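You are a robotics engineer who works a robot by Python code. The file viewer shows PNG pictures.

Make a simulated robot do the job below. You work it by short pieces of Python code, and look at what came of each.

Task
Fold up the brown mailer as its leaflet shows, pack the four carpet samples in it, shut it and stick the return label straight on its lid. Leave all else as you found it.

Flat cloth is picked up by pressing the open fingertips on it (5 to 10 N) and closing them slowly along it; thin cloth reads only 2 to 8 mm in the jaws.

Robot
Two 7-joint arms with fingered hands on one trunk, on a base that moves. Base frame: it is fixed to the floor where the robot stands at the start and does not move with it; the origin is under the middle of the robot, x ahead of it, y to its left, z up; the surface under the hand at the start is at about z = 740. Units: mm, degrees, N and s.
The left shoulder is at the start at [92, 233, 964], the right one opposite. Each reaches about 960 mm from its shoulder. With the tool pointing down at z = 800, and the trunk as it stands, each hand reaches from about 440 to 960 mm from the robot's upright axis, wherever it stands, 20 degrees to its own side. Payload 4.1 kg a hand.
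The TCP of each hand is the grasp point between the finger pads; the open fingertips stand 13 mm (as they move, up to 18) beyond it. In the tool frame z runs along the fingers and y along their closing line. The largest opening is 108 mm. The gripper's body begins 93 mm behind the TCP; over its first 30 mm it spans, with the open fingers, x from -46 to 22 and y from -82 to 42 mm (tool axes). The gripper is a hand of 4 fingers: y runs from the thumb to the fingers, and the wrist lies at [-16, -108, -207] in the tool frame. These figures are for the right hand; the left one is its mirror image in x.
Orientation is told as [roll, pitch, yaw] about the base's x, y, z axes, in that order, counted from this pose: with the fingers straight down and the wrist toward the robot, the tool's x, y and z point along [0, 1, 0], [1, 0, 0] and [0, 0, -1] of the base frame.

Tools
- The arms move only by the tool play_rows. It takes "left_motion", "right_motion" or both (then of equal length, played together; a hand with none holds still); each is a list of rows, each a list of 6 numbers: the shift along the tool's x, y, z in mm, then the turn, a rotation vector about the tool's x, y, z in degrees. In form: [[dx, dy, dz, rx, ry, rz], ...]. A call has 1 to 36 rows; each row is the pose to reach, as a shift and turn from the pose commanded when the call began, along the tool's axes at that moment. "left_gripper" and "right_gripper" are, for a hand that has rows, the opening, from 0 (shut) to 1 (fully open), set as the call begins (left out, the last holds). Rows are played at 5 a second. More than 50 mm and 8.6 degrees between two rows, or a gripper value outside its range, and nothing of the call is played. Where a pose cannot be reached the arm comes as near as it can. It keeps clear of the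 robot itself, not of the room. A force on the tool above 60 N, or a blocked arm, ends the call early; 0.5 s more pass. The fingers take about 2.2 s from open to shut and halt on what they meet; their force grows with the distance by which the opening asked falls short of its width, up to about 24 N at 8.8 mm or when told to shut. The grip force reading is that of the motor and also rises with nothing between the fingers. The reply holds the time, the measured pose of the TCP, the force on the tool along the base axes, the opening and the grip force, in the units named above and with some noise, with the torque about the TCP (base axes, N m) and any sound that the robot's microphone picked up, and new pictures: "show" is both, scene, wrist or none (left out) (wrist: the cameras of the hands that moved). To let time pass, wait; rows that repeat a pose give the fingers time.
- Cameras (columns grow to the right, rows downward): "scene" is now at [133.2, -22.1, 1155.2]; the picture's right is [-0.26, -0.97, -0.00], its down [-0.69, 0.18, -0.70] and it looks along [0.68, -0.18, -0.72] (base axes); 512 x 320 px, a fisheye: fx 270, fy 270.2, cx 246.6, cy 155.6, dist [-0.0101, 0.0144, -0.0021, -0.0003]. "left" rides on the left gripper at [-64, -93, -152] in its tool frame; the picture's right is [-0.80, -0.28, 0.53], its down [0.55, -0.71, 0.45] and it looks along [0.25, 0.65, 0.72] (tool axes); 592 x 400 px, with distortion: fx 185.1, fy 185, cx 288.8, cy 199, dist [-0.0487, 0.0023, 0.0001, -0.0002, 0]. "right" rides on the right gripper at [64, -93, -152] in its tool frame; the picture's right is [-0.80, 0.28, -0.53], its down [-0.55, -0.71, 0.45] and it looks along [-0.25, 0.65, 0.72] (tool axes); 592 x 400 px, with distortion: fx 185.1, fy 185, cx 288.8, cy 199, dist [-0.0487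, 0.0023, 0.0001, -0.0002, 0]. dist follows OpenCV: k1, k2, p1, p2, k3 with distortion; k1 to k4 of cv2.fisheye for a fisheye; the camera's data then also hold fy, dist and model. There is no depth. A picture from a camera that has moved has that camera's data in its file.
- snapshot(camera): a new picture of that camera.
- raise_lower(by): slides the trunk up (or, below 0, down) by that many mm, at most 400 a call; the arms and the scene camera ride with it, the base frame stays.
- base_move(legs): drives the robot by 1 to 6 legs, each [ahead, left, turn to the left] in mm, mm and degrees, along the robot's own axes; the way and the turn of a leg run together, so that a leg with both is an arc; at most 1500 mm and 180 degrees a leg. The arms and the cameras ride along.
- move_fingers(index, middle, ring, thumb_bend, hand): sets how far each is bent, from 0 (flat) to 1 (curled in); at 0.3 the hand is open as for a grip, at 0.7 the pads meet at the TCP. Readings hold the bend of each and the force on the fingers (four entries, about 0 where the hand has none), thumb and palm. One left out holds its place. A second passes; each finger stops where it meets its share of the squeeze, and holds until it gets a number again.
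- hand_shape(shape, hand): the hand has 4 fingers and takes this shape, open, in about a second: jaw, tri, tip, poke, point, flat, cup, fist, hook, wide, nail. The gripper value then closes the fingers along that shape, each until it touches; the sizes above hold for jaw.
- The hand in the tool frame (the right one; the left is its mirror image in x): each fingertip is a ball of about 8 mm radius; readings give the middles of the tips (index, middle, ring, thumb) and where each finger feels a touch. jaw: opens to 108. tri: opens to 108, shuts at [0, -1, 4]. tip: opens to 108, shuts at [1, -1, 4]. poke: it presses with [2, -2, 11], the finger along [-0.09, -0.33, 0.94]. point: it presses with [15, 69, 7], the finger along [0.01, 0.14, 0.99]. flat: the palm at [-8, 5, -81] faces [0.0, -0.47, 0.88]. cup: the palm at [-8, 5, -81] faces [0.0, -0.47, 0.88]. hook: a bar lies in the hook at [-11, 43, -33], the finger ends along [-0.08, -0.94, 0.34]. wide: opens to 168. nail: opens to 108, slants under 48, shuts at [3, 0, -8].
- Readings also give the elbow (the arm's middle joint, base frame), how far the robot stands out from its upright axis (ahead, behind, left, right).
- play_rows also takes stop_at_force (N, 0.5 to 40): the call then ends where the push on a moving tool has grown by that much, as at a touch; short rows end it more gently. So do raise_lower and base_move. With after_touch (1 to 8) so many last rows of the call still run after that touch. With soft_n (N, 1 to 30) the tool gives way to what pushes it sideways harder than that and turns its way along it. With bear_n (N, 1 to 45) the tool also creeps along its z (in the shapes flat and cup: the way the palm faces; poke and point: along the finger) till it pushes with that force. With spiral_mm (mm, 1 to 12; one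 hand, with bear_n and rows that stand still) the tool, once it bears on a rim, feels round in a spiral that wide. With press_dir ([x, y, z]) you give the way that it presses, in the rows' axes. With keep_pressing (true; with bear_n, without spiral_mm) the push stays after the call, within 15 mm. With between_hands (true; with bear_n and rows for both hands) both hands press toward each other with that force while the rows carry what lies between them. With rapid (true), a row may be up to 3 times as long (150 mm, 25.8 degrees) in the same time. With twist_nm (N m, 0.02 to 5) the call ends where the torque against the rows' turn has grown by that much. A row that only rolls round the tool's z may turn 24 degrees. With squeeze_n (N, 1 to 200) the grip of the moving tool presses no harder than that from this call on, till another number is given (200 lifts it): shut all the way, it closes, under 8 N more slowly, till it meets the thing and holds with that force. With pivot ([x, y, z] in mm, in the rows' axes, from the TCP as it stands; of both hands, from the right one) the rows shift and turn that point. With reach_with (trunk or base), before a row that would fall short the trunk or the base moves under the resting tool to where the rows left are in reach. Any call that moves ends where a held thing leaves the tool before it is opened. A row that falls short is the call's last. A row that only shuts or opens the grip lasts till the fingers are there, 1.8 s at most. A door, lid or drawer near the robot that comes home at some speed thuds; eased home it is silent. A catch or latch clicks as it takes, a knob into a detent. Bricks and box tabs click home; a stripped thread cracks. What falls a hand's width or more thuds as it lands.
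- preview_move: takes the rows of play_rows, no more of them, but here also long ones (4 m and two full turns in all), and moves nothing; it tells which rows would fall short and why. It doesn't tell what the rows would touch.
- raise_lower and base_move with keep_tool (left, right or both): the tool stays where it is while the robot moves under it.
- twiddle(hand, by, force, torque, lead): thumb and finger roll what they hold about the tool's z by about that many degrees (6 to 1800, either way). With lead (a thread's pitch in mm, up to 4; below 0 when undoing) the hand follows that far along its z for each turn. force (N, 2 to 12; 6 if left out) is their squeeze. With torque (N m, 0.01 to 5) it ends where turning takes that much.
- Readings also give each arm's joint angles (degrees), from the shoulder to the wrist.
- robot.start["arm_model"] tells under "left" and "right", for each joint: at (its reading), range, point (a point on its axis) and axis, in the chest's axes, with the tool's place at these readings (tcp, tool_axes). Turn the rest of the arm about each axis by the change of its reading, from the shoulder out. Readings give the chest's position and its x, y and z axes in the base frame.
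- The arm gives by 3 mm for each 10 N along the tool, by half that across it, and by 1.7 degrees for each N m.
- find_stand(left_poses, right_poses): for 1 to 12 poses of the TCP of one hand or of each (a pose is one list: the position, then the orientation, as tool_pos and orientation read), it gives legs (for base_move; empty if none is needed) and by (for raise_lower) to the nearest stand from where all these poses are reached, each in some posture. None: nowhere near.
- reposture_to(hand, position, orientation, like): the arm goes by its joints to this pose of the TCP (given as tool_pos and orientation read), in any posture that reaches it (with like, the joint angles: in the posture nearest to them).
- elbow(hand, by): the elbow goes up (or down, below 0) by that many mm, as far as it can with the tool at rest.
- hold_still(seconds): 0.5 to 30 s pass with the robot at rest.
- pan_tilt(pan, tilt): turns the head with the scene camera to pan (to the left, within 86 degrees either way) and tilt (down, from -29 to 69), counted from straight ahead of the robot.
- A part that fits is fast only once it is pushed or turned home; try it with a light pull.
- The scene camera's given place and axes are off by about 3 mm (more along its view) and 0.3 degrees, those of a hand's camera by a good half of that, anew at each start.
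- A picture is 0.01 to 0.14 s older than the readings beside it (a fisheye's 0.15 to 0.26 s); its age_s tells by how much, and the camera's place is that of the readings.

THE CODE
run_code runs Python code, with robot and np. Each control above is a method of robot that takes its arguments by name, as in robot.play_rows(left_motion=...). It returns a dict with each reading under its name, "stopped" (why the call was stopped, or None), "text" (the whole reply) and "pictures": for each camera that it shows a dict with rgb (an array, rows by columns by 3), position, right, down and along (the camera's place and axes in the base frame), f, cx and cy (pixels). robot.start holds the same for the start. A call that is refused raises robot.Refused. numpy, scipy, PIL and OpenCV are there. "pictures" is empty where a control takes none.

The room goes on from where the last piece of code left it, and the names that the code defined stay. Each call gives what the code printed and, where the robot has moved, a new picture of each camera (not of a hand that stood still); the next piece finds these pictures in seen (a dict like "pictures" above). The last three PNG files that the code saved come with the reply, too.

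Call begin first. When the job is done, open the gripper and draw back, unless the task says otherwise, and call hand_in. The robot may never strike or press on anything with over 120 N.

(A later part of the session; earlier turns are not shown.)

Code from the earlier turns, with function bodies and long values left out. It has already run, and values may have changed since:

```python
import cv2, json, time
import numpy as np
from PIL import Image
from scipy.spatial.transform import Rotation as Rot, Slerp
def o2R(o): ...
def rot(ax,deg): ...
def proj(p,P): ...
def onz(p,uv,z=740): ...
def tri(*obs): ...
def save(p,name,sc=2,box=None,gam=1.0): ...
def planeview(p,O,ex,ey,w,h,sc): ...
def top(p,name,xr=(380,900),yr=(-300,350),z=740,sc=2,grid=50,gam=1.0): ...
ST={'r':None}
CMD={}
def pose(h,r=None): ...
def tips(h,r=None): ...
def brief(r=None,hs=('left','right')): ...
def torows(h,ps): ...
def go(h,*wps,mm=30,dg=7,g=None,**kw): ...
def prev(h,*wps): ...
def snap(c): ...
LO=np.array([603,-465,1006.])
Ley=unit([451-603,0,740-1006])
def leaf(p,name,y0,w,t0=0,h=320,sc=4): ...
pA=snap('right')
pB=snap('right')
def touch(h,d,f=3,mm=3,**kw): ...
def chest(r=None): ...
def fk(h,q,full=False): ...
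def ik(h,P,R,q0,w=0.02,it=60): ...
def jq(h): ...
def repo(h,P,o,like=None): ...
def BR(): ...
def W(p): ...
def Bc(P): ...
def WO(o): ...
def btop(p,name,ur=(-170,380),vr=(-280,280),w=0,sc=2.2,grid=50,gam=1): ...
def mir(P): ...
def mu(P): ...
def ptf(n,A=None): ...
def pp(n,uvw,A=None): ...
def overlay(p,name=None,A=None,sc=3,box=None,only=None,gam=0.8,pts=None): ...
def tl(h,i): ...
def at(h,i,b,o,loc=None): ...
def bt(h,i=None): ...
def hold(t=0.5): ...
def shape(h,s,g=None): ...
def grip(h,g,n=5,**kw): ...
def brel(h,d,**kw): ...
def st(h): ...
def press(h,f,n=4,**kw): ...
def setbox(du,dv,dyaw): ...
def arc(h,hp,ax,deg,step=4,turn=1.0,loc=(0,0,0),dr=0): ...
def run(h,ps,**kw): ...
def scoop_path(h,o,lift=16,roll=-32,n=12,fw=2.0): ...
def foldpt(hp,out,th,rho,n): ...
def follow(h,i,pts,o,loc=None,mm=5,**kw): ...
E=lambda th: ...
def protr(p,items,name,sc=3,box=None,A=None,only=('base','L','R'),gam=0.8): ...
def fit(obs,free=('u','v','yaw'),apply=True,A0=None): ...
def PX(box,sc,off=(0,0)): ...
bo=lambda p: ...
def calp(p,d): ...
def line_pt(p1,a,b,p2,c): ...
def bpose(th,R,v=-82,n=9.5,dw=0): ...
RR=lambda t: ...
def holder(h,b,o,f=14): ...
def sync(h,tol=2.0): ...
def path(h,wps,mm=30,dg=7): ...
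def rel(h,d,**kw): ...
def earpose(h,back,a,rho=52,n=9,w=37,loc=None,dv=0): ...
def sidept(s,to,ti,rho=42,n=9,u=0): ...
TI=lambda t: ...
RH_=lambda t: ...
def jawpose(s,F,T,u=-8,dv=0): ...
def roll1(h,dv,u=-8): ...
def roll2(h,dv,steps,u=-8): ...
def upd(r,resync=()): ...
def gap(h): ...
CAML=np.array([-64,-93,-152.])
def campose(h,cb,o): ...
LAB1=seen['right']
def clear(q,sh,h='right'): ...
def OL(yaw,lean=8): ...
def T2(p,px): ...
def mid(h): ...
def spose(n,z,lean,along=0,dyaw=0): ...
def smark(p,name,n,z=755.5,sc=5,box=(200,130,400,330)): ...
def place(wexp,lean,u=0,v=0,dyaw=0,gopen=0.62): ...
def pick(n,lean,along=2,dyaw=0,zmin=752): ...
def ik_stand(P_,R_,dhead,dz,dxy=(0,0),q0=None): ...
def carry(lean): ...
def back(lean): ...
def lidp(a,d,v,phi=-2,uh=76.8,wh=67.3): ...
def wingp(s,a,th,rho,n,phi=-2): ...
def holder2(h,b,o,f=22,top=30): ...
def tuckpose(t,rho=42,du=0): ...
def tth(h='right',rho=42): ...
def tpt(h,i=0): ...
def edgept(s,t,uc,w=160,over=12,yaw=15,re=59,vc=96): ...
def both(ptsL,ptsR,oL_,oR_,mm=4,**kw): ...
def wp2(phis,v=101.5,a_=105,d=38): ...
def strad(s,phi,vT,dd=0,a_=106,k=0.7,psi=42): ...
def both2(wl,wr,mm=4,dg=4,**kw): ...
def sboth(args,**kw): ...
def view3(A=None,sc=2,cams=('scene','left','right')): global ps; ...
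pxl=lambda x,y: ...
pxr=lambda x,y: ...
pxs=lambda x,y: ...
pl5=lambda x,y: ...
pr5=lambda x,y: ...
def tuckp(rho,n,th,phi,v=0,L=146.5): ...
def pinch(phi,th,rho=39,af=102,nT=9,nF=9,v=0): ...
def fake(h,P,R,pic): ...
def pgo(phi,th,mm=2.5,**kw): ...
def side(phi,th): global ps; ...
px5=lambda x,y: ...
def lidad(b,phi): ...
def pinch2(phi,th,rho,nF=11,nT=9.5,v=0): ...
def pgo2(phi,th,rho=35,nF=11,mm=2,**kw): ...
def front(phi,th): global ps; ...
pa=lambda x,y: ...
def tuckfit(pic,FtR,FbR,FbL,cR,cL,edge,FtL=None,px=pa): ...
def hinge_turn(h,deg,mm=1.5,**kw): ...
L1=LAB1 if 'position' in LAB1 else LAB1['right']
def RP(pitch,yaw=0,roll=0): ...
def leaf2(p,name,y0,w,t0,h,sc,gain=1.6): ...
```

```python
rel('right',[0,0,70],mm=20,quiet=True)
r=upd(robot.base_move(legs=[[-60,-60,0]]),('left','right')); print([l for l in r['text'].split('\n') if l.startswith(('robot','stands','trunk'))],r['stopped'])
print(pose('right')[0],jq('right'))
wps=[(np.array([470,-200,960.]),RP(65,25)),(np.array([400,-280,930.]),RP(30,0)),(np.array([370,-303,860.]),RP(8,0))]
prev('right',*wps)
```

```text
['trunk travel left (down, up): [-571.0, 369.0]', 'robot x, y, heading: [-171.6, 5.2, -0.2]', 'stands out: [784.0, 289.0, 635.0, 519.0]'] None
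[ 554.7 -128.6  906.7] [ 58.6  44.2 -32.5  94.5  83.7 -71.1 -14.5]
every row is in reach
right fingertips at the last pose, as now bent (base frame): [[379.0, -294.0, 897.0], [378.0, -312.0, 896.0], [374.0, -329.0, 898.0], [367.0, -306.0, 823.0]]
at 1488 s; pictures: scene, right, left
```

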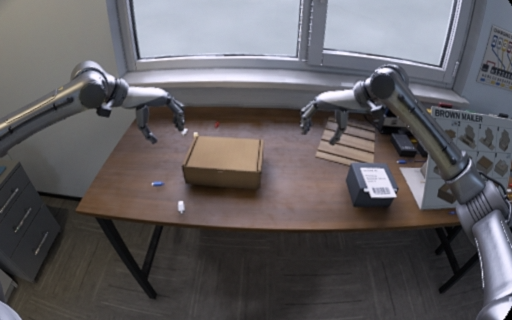

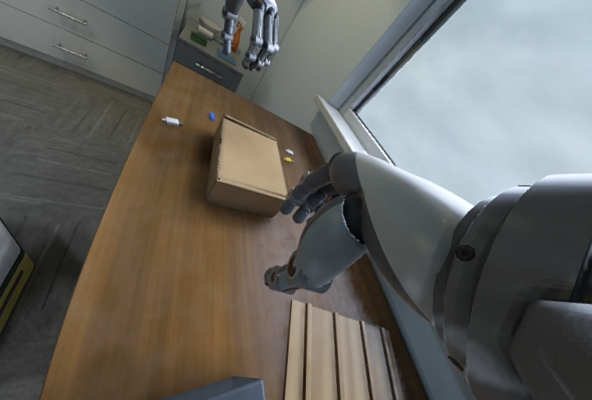

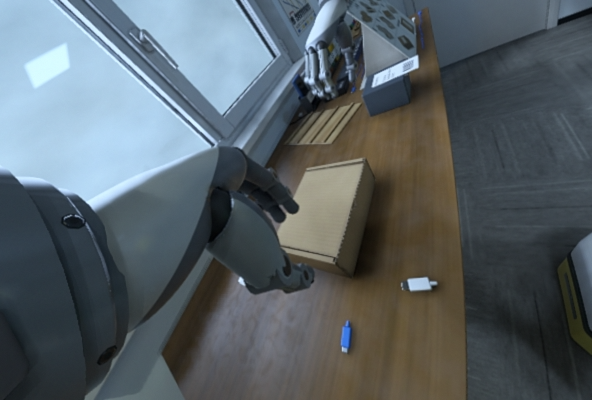

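```python
r=go('right',*wps[:2],mm=25,dg=6); print(jq('right'),r['right_elbow'])
r=go('right',wps[2],(np.array([365,-303,822.]),RP(5,0)),mm=20,dg=5); print(jq('right'),r['right_elbow'])
hold(0.5)
ps={c:snap(c) for c in ['left','right','scene']}
save(ps['right'],'a.png',2,gam=0.8); save(ps['scene'],'b.png',7,(320,150,450,250),0.8)
```

```text
t=1491.4 
  right [398.4, -278.3, 931.6] [-0.3, -60.2, 0.0] F [-0.2, -0.5, 0.0] w 59.3 g 0.0 ff [0.1, 0.1, 0.0, 0.0, 0.0, 0.1]
   > right joints allow a turn about the tool's z of: [50.0, -90.0]
   > stops so far: 5
[  0.5  27.7 -14.2 138.4 -24.8 -44.8  44.1] [-65.3, -405.5, 719.3]
t=1493.2 
  right [365.1, -303.1, 821.6] [0.6, -84.9, -0.6] F [-0.3, 0.4, -0.1] w 59.4 g 0.1 ff [0.0, 0.1, 0.1, 0.0, 0.0, 0.1]
   > right joints allow a turn about the tool's z of: [0.0, -110.0]
   > stops so far: 5
[-14.4  -5.    4.8 113.3 -25.4  25.1  26.2] [-160.6, -204.4, 685.5]
at 1494 s; pictures: scene, right, a.png, b.png
```

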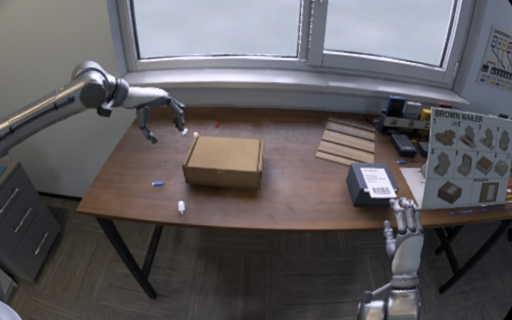

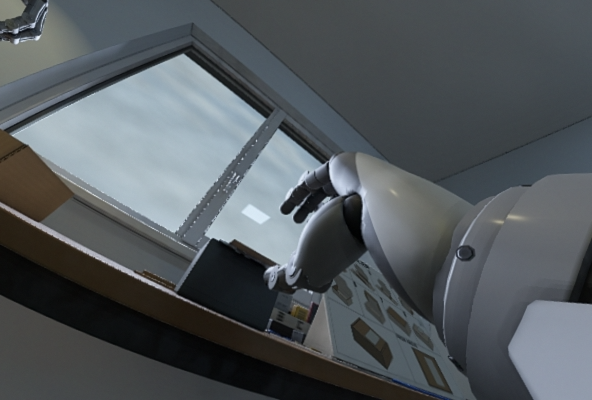

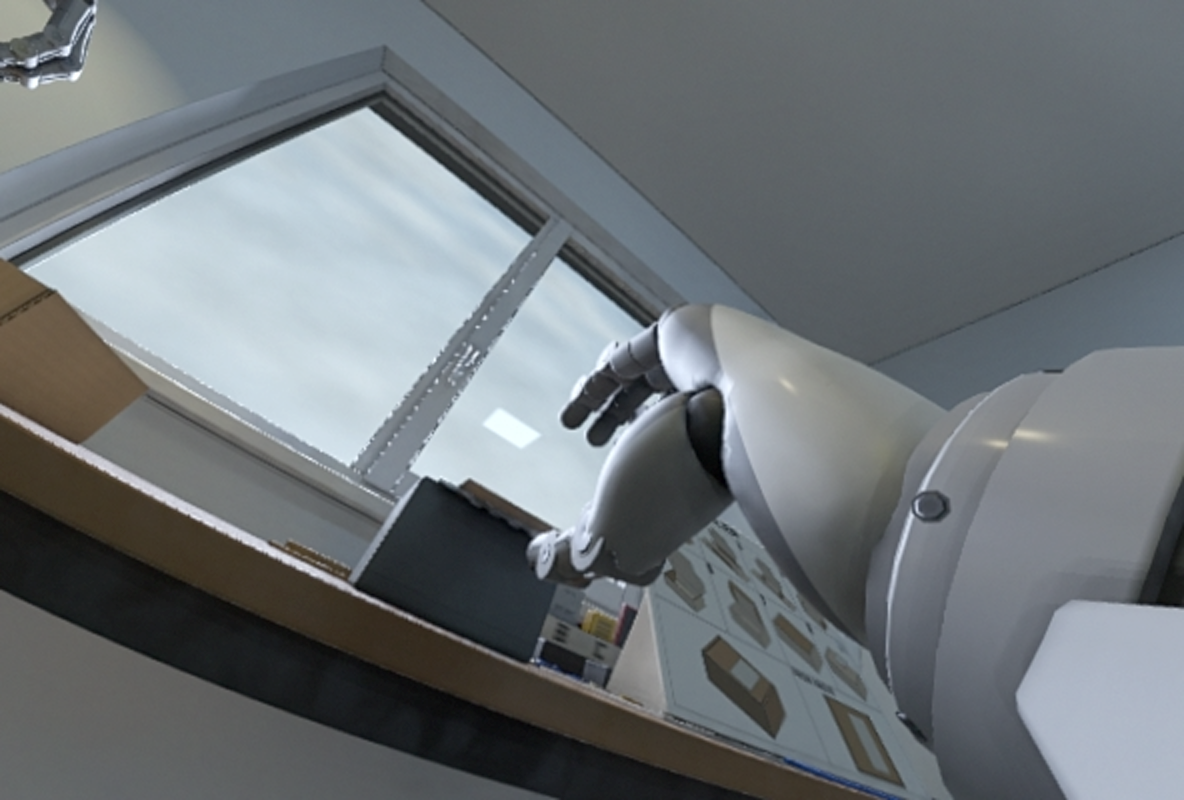

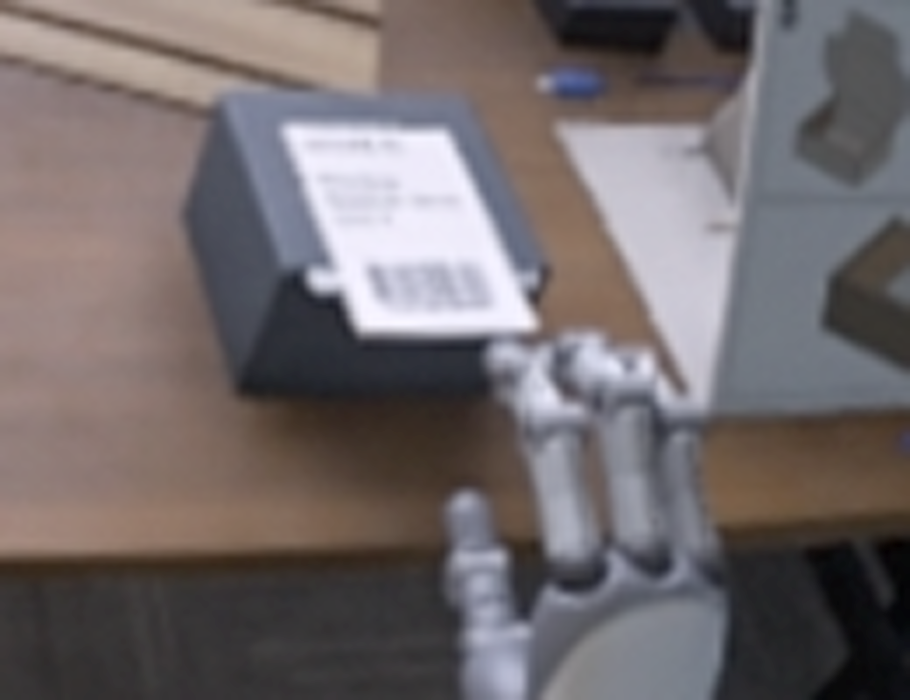

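```python
p2=lambda x,y:((x+.5)/2-.5,(y+.5)/2-.5); p7=lambda x,y:((x+.5)/7-.5+320,(y+.5)/7-.5+150)
print('FL',tri((LAB1,p2(225,157)),(ps['scene'],p7(358,335)),(ps['right'],p2(470,478))),tri((LAB1,p2(225,157)),(ps['right'],p2(470,478))))
print('BL',tri((LAB1,p2(490,364)),(ps['scene'],p7(282,125))))
print('BR',tri((LAB1,p2(331,540)),(ps['scene'],p7(447,128))))
for z in (818,820,822):
    c=[onz(LAB1,p2(*q),z) for q in ((225,157),(490,364),(331,540))]; print(z,c,np.linalg.norm(c[0]-c[1]),np.linalg.norm(c[1]-c[2]),np.degrees(np.arctan2(*(c[1]-c[0])[1::-1])),np.degrees(np.arctan2(*(c[1]-c[2])[1::-1])))
print([onz(ps['scene'],p7(*q),820) for q in ((358,335),(540,330),(282,125),(447,128))])
save(ps['right'],'a.png',10,(190,215,310,310),0.5)
top(LAB1,'b.png',(410,580),(-380,-230),820,6)
```

```text
FL (array([ 426.7, -268.2,  813.7]), [1.7, 1.5, 0.7]) (array([ 425.2, -268.4,  813.1]), [1.0, 1.0])
BL (array([ 541.2, -265.1,  814.9]), [2.3, 2.3])
BR (array([ 542.9, -341.3,  817.4]), [1.3, 1.3])
818 [array([ 432.4, -274.4,  818. ]), array([ 540.2, -270.6,  818. ]), array([ 542.3, -342.5,  818. ])] 107.82240725725053 71.9126817105084 2.010738719421475 91.7031989419941
820 [array([ 434.9, -276.3,  820. ]), array([ 540.4, -272.6,  820. ]), array([ 542.5, -343. ,  820. ])] 105.56906541279388 70.40980434978717 2.010738719421447 91.70319894199412
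822 [array([ 437.4, -278.2,  822. ]), array([ 540.6, -274.6,  822. ]), array([ 542.7, -343.5,  822. ])] 103.31572356833718 68.90692698906605 2.01073871942145 91.70319894199423
[array([ 421.4, -263.1,  820. ]), array([ 424.9, -341.6,  820. ]), array([ 537.9, -261.4,  820. ]), array([ 540.7, -338.4,  820. ])]
at 1494 s; pictures: a.png, b.png
```

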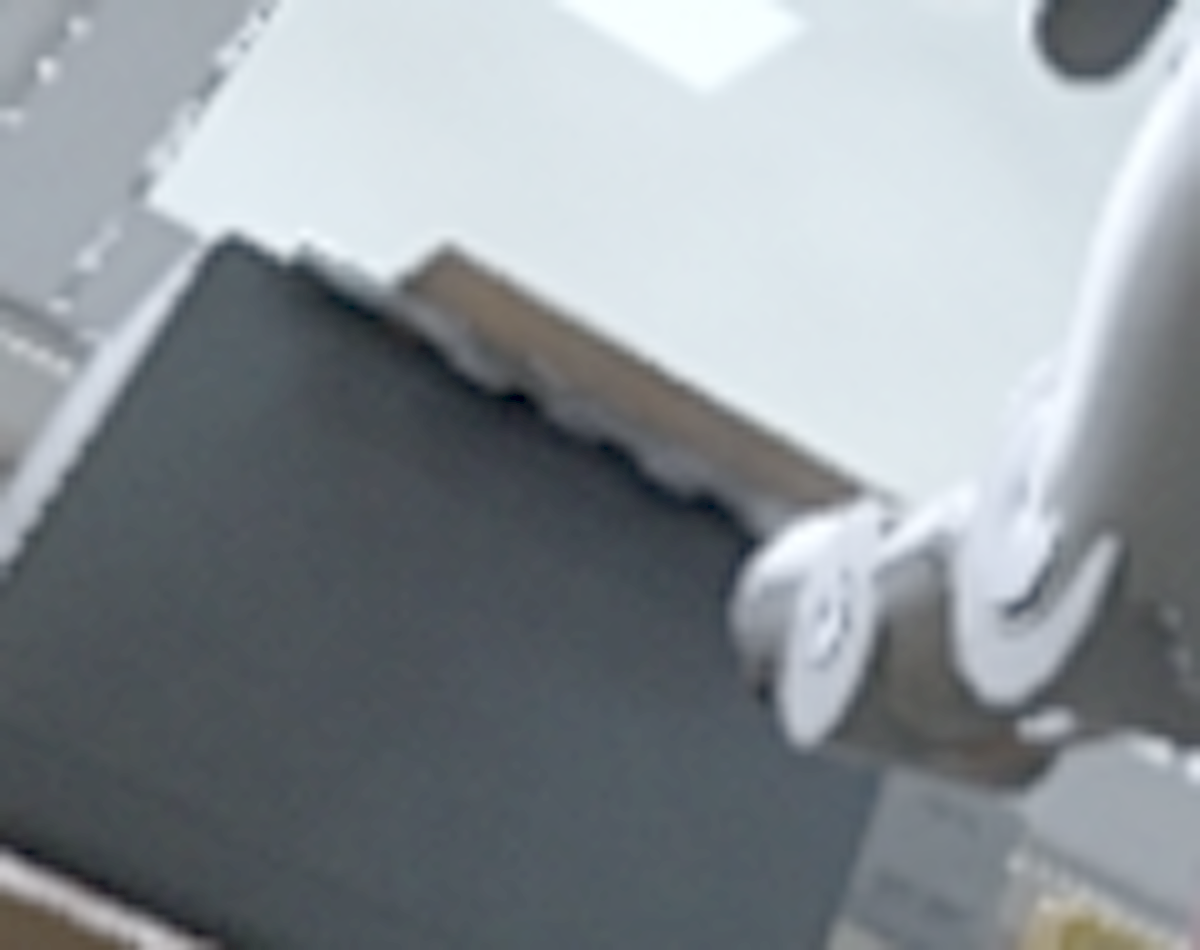

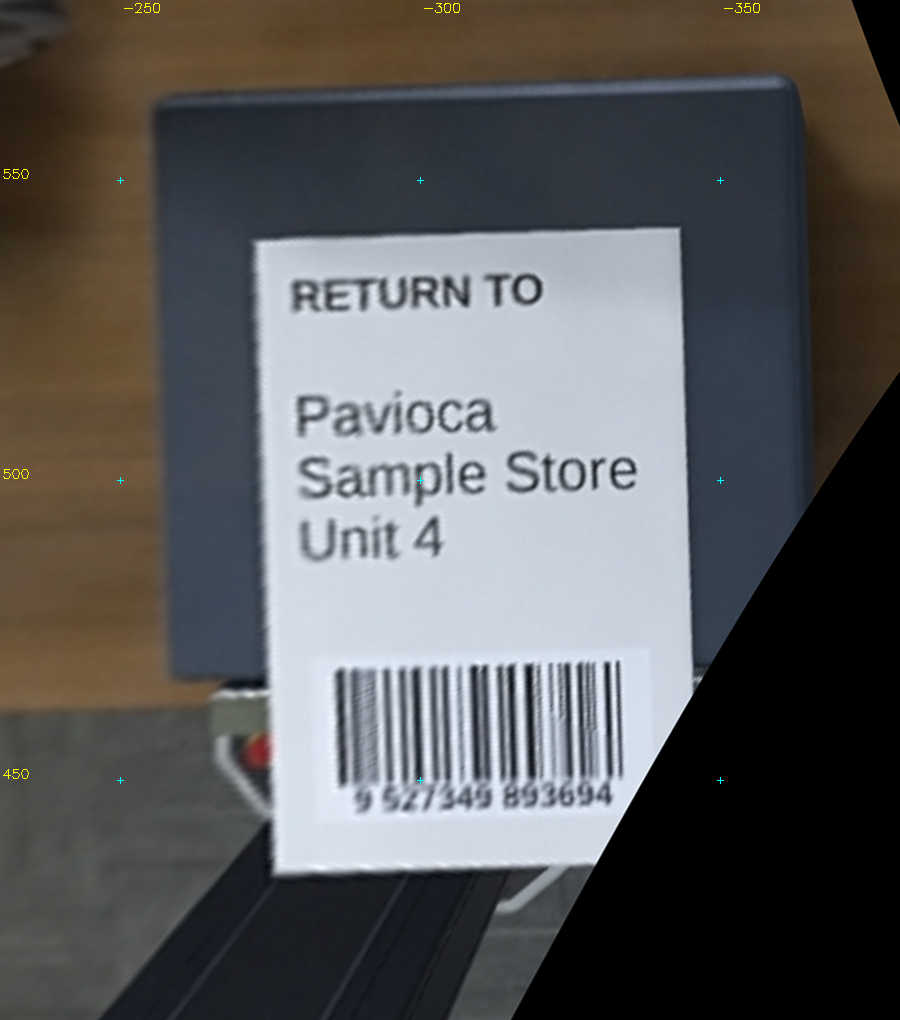

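```python
print([onz(ps['scene'],p7(*q),741) for q in ((100,555),(400,545),(800,520))])
shape('right','tri',0.3); grip('right',0.3,8); print(ST['r']['right_fingertips'],ST['r']['right_width'])
RL=RP(0,1.9)
r=go('right',(np.array([405,-307.,815.]),RL),mm=10,dg=3); print(jq('right'),r['right_elbow'])
# left camera as side view
for yaw,tilt,cw in ((-80,25,(440,-20,950)),(-75,20,(430,-10,960)),(-70,25,(420,20,950))):
    R_=rot('z',yaw)@rot('y',-tilt)@o2R([0,0,0]); P_=np.array(cw)-R_@CAML
    q,e=ik('left',P_,R_,jq('left')); print(P_,q,round(e,1),proj(fake('left',P_,R_,ps['left']),np.array([[435,-306,814.],[540,-306,814]])).round(),(np.array(ST['r']['left_fingertips'])@R_.T+P_)[[0,3]])
```

```text
[array([ 382.4, -176.8,  741. ]), array([ 386.1, -300. ,  741. ]), array([ 390.8, -497.2,  741. ])]
[[9.0, 23.9, 4.1], [-10.3, 24.0, 3.9], [-27.6, -6.6, -60.5], [-2.1, -25.3, 3.4]] 32.4
t=1500.4 
  right [405.8, -306.9, 812.7] [17.0, -89.6, -14.7] F [0.7, 0.2, -0.8] w 32.4 g 0.0 ff [0.0, 0.2, 0.1, 0.1, 0.1, 0.1]
   > right joints allow a turn about the tool's z of: [10.0, -120.0]
   > stops so far: 5
[ -8.2  -0.8   3.9 105.3 -14.2  30.3  17.8] [-123.6, -230.7, 680.0]
[ 528.8 -155.2  851.5] [ 70.9  24.7 -58.8  81.   93.4 -38.7 -23.6] 0.0 [[363. 160.]
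 [308. 192.]] [[ 526.7 -189.1  862.3]
 [ 526.3 -123.5  833.2]]
[ 527.9 -128.1  849. ] [ 72.1  28.8 -63.2  86.6  84.6 -38.4  -9.7] 0.0 [[364. 143.]
 [309. 173.]] [[ 528.9 -162.8  856.8]
 [ 522.2  -95.3  833.4]]
[530.9 -97.7 851.5] [ 66.7  33.3 -61.4  93.2  75.6 -33.6  -1.9] 0.0 [[378. 140.]
 [325. 168.]] [[ 534.7 -131.5  862.3]
 [ 523.   -67.   833.2]]
at 1500 s; pictures: scene, right
```

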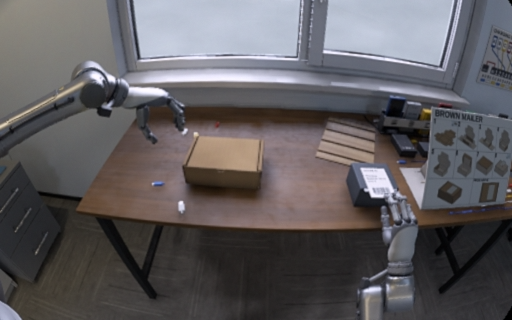

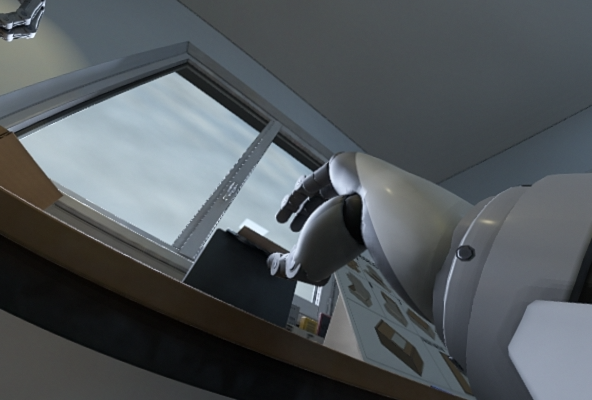

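```python
R_=rot('z',-75)@rot('y',-20)@o2R([0,0,0]); P_=np.array([430,-10,965.])-R_@CAML
wps=[(np.array([530,-60,930.]),R_),(P_,R_)]
prev('left',*wps)
r=go('left',*wps,mm=25); print(jq('left'),r['left_elbow'])
hold(0.5)
ps={c:snap(c) for c in ['left','right','scene']}
LC=np.array([[426.5,-269,814],[429,-343.8,814],[541.5,-340,814],[539,-265.2,814]])
def mark(p,name,pts,sc,box,gam=0.7,poly=None):
    im=save(p,name,sc,box,gam).copy()
    for q in proj(p,np.array(pts)):
        if np.all(np.isfinite(q)): cv2.drawMarker(im,(int((q[0]-box[0]+.5)*sc),int((q[1]-box[1]+.5)*sc)),(255,0,255),0,14,1)
    if poly is not None:
        Q=np.vstack([np.linspace(poly[i],poly[(i+1)%len(poly)],25) for i in range(len(poly))])
        for q in proj(p,Q):
            if np.all(np.isfinite(q)): cv2.circle(im,(int((q[0]-box[0]+.5)*sc),int((q[1]-box[1]+.5)*sc)),1,(255,0,0),-1)
    Image.fromarray(im).save(name)
mark(ps['left'],'a.png',tips('right')[[0,1,3]],8,(290,90,430,220),poly=LC); mark(ps['right'],'b.png',tips('right')[[0,1,3]],8,(200,170,340,300),0.5,poly=LC)
```

```text
every row is in reach
left fingertips at the last pose, as now bent (base frame): [[529.0, -164.0, 862.0], [547.0, -159.0, 862.0], [563.0, -154.0, 866.0], [522.0, -96.0, 838.0]]
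t=1504.5 
  left [528.3, -129.9, 853.8] [0.0, -20.1, -74.7] F [-0.7, 0.4, -0.4] w 54.4 g 0.1 ff [0.0, 0.1, 0.1, 0.1, 0.1, 0.0]
   > left joints allow a turn about the tool's z of: [70.0, -180.0]
   > stops so far: 5
[ 71.6  29.1 -62.3  88.   82.7 -38.9  -8. ] [292.2, 317.2, 993.1]
at 1505 s; pictures: scene, right, left, a.png, b.png
```

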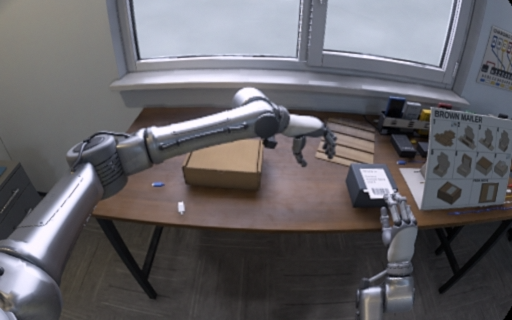

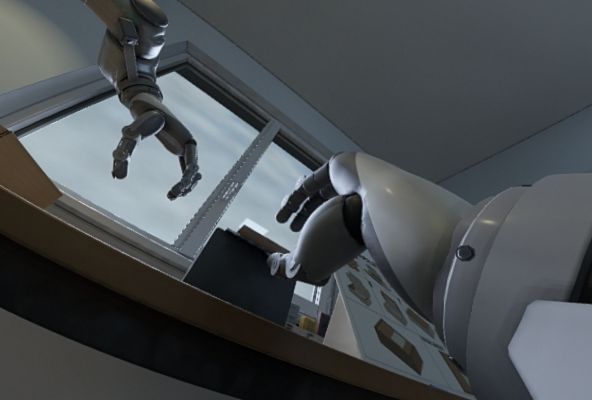

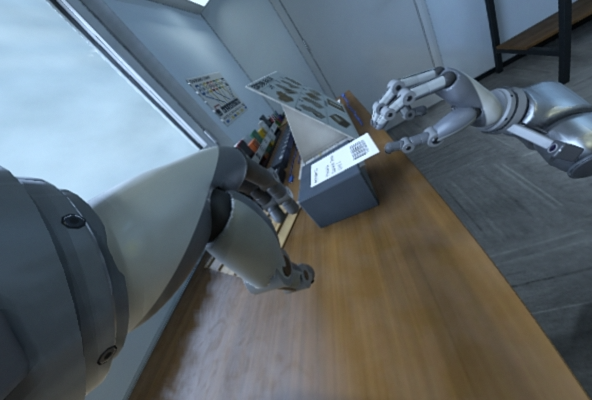

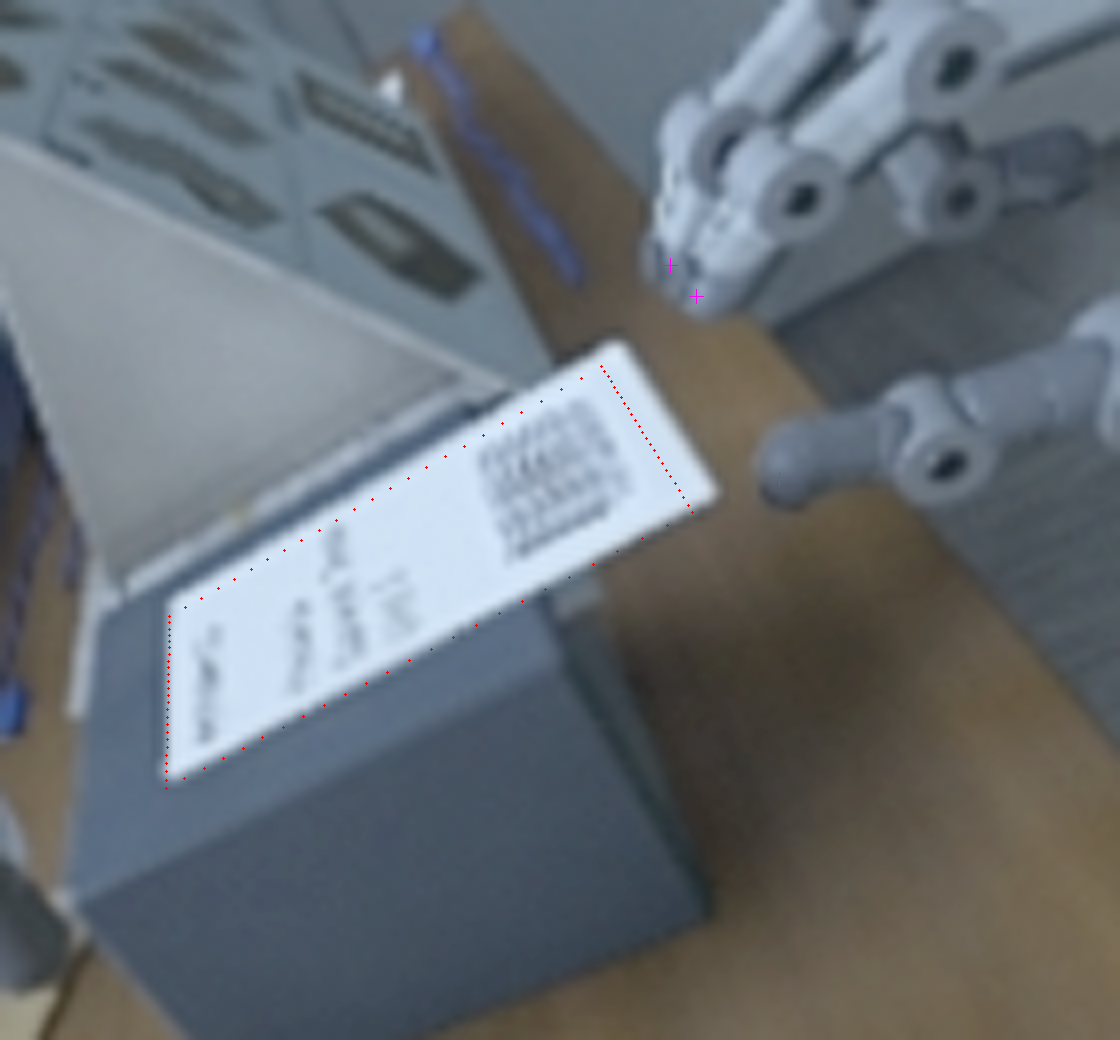

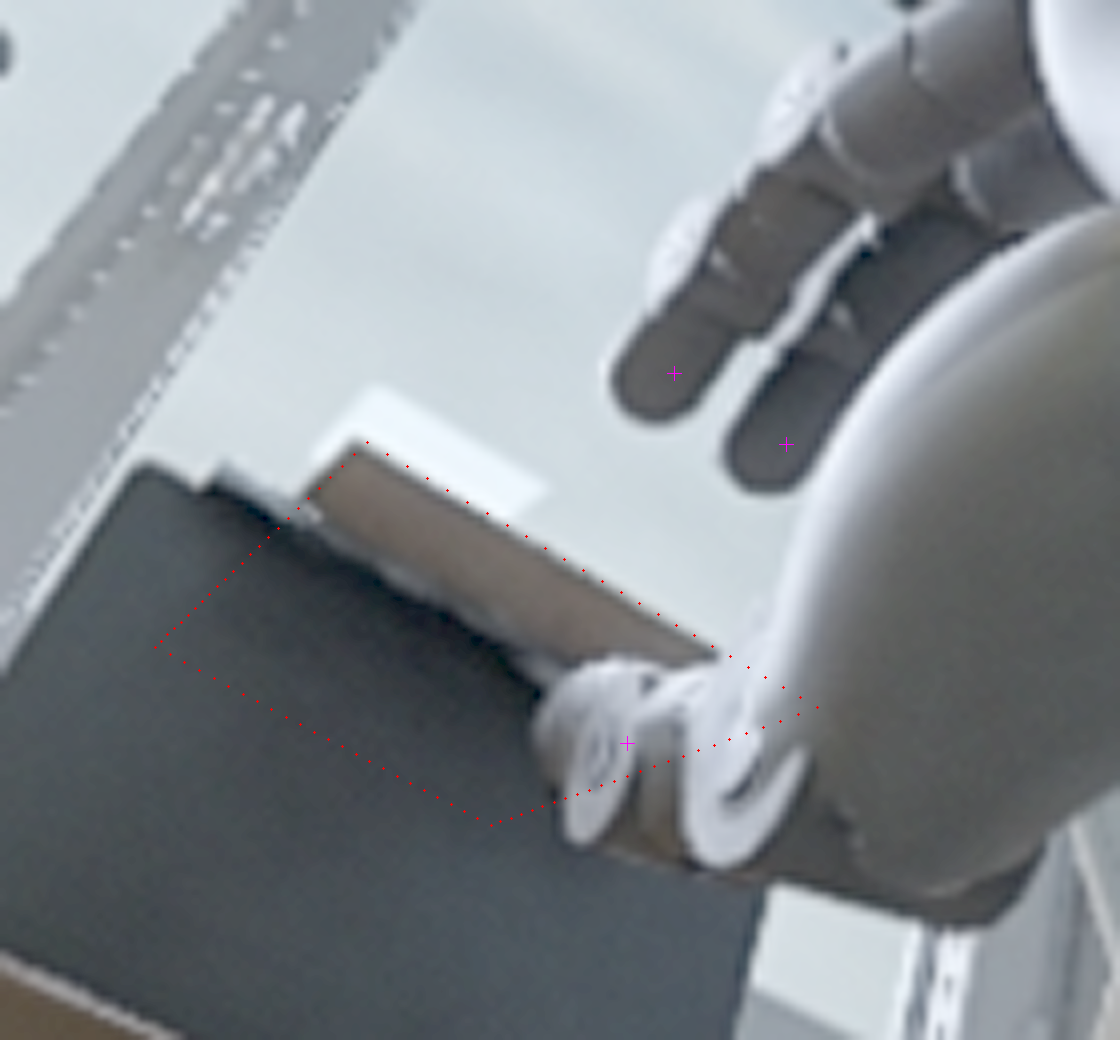

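```python
def goto_exact(h,P_,R_,mm=4,it=2,**kw):
    P_=np.array(P_,float); go(h,(P_,R_),mm=mm,dg=3,quiet=True,**kw); hold(0.5)
    for i in range(it):
        e=P_-pose(h)[0]
        if np.linalg.norm(e)<0.9: break
        go(h,(CMD[h][0]+e,None),mm=2,quiet=True); hold(0.5)
    print(h,pose(h)[0],'err',pose(h)[0]-P_,'rot err',Rot.from_matrix(pose(h)[1]@R_.T).as_rotvec(degrees=True))
goto_exact('right',[433.5,-306.2,815],RL); st('right'); print(tips('right'))
ps={c:snap(c) for c in ['left','right','scene']}
mark(ps['left'],'a.png',tips('right')[[0,1,3]],8,(290,90,430,220),poly=LC); mark(ps['right'],'b.png',tips('right')[[0,1,3]],8,(200,170,340,300),0.5,poly=LC)
```

```text
right [ 433.4 -308.8  814. ] err [-0.1 -2.6 -1. ] rot err [-0.1 -0.4 -0.2]
right tips(box) idx [-144.8 -426.9   94.9] th [-144.7 -438.1   45.7] F(box) [ 0.3 -0.8 -0.7] ff [0.0, 0.1, 0.0, 0.1, 0.0, 0.0] w 32.4 
[[ 437.1 -299.6  837.9]
 [ 437.4 -318.9  838. ]
 [ 373.8 -338.2  807. ]
 [ 437.  -310.8  788.7]]
at 1510 s; pictures: scene, right, a.png, b.png
```

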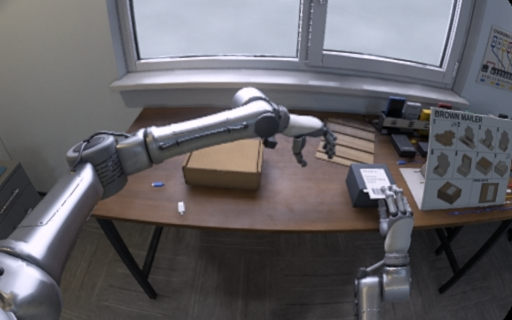

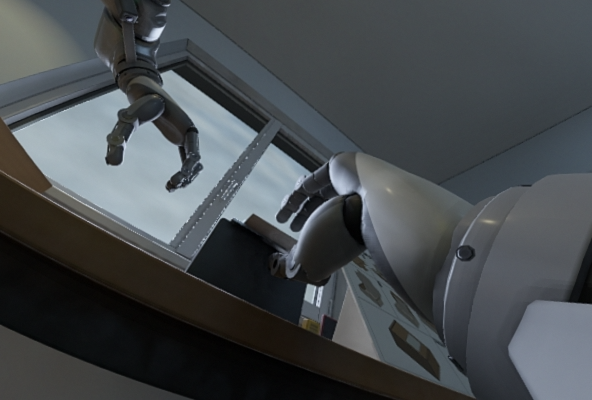

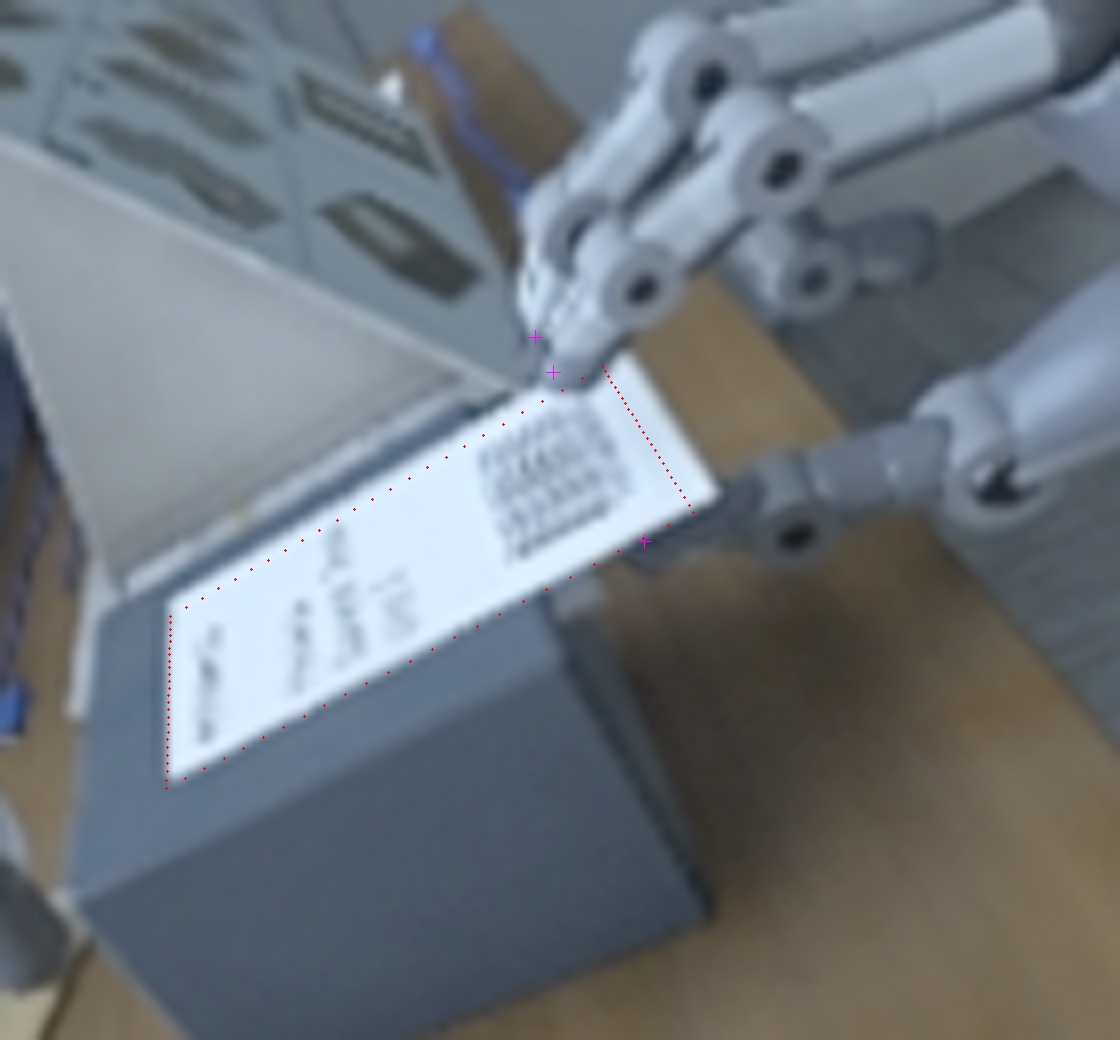

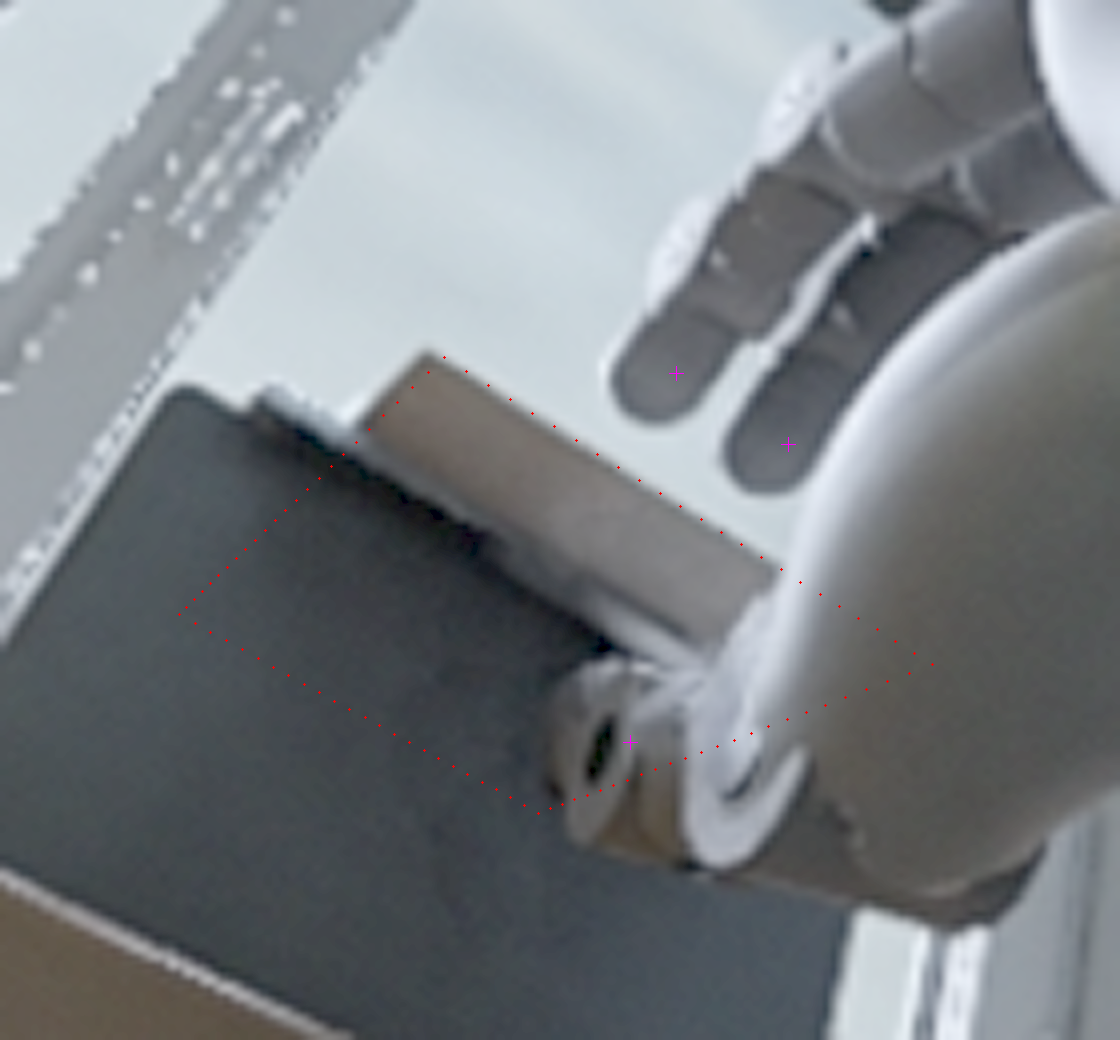

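```python
rel('right',[0,2,0.8],mm=1,quiet=True); hold(0.5); print(pose('right')[0])
grip('right',0.1,5,squeeze_n=6); print(ST['r']['right_width'],ST['r']['right_finger forces'],ST['r']['right_force'])
grip('right',0.0,8,squeeze_n=6); r=hold(0.5); brief(r,('right',)); print(r['right_fingertips'],r['right_touch'])
ps={c:snap(c) for c in ['left','right','scene']}
mark(ps['left'],'a.png',tips('right')[[0,1,3]],8,(290,90,430,220),poly=LC); mark(ps['right'],'b.png',tips('right')[[0,1,3]],8,(200,170,340,300),0.5,poly=LC)
```

```text
[ 433.  -307.2  814.6]
11.8 [0.0, 0.0, 0.1, 0.0, 0.0, 0.0] [0.6, 0.2, -0.2]
t=1516.5 
  right [433.7, -306.9, 815.5] [-165.2, -89.5, 167.0] F [0.7, 1.2, 0.5] w 0.1 g 5.6 ff [3.3, 2.0, 0.0, 0.1, 4.4, 0.0]
   > right_touch: [[10.1, 0.3, 4.3], [-10.2, 0.0, 4.5], -, [0.8, 0.6, 2.9]]
   > stops so far: 5
[[9.6, 6.3, 3.6], [-10.7, 6.4, 3.5], [-27.3, -5.0, -71.4], [1.2, -6.6, 2.1]] [[10.1, 0.3, 4.3], [-10.2, 0.0, 4.5], None, [0.8, 0.6, 2.9]]
at 1517 s; pictures: scene, right, a.png, b.png
```

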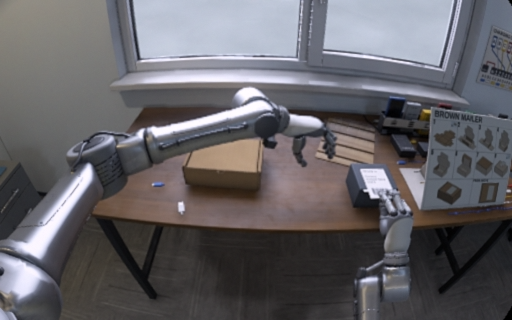

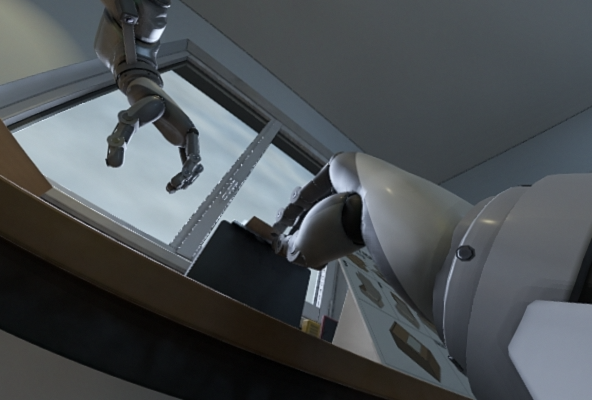

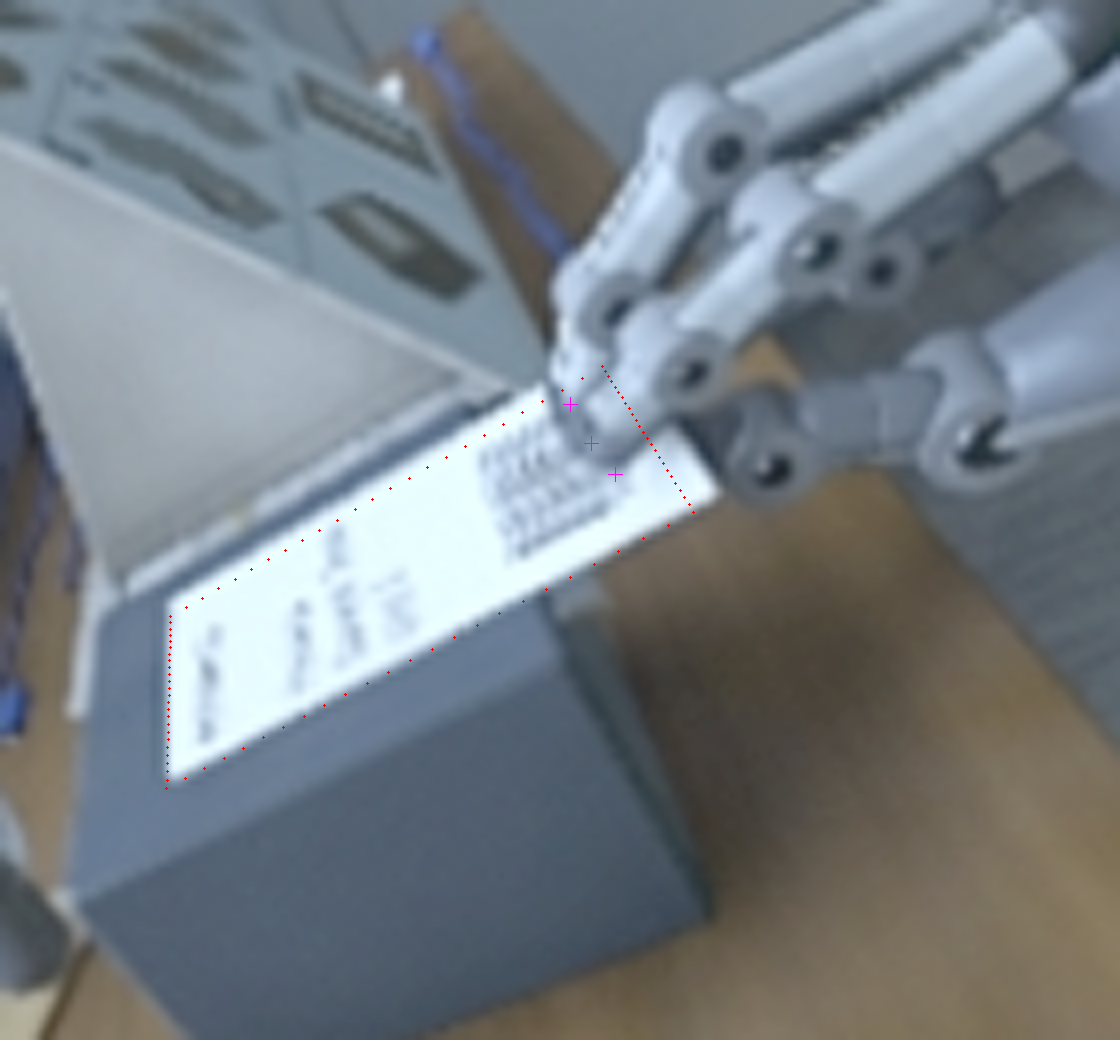

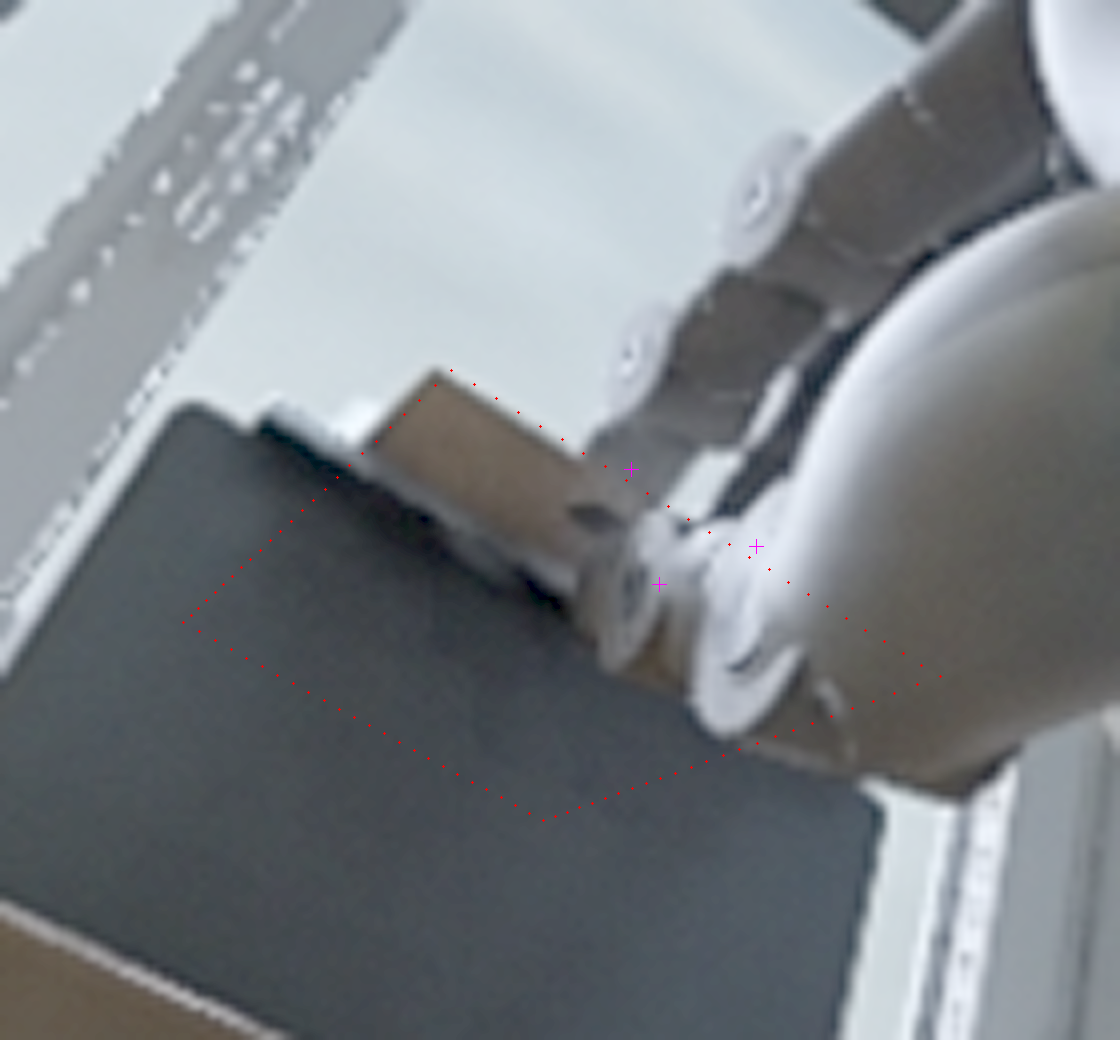

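```python
grip('right',0.0,4,squeeze_n=10); r=hold(0.5); print(r['right_finger forces'],r['right_force'])
for i in range(4):
    r=rel('right',[0,0,3],mm=1,quiet=True); r=hold(0.5); print(pose('right')[0],r['right_force'],r['right_finger forces'],r['right_width'],r['right_touch'])
    if np.linalg.norm(r['right_force'])>6: break
ps={c:snap(c) for c in ['left','right','scene']}
mark(ps['left'],'a.png',tips('right')[[0,1,3]],8,(290,90,430,220),poly=LC); mark(ps['right'],'b.png',tips('right')[[0,1,3]],8,(200,170,340,300),0.5,poly=LC)
```

```text
[5.1, 3.9, 0.0, 0.1, 8.0, 0.0] [0.8, 0.8, -0.2]
[ 433.2 -306.6  819. ] [-0.7, 0.6, -0.1] [4.8, 3.4, 0.0, 0.1, 8.1, 0.0] 0.1 [[9.2, -0.7, 3.3], [-8.7, 0.2, 2.6], None, [0.8, -1.4, 3.0]]
[ 432.6 -307.1  822.5] [0.4, 0.0, -0.3] [4.5, 3.6, 0.1, 0.0, 8.2, 0.0] 0.1 [[9.2, 0.5, 3.9], [-9.1, 0.5, 2.1], None, [1.3, -1.2, 3.0]]
[ 434.4 -306.8  824.7] [0.6, 0.8, 0.3] [4.1, 3.6, 0.0, 0.0, 7.8, 0.0] 0.1 [[9.9, 0.0, 4.1], [-8.8, -0.6, 3.0], None, [-0.4, -1.3, 2.4]]
[ 435.1 -307.3  828.2] [-0.1, 0.3, 0.2] [4.2, 3.7, 0.0, 0.0, 7.9, 0.0] 0.1 [[9.4, -0.1, 4.5], [-9.6, -0.5, 2.7], None, [1.0, -1.1, 2.6]]
at 1525 s; pictures: scene, right, a.png, b.png
```

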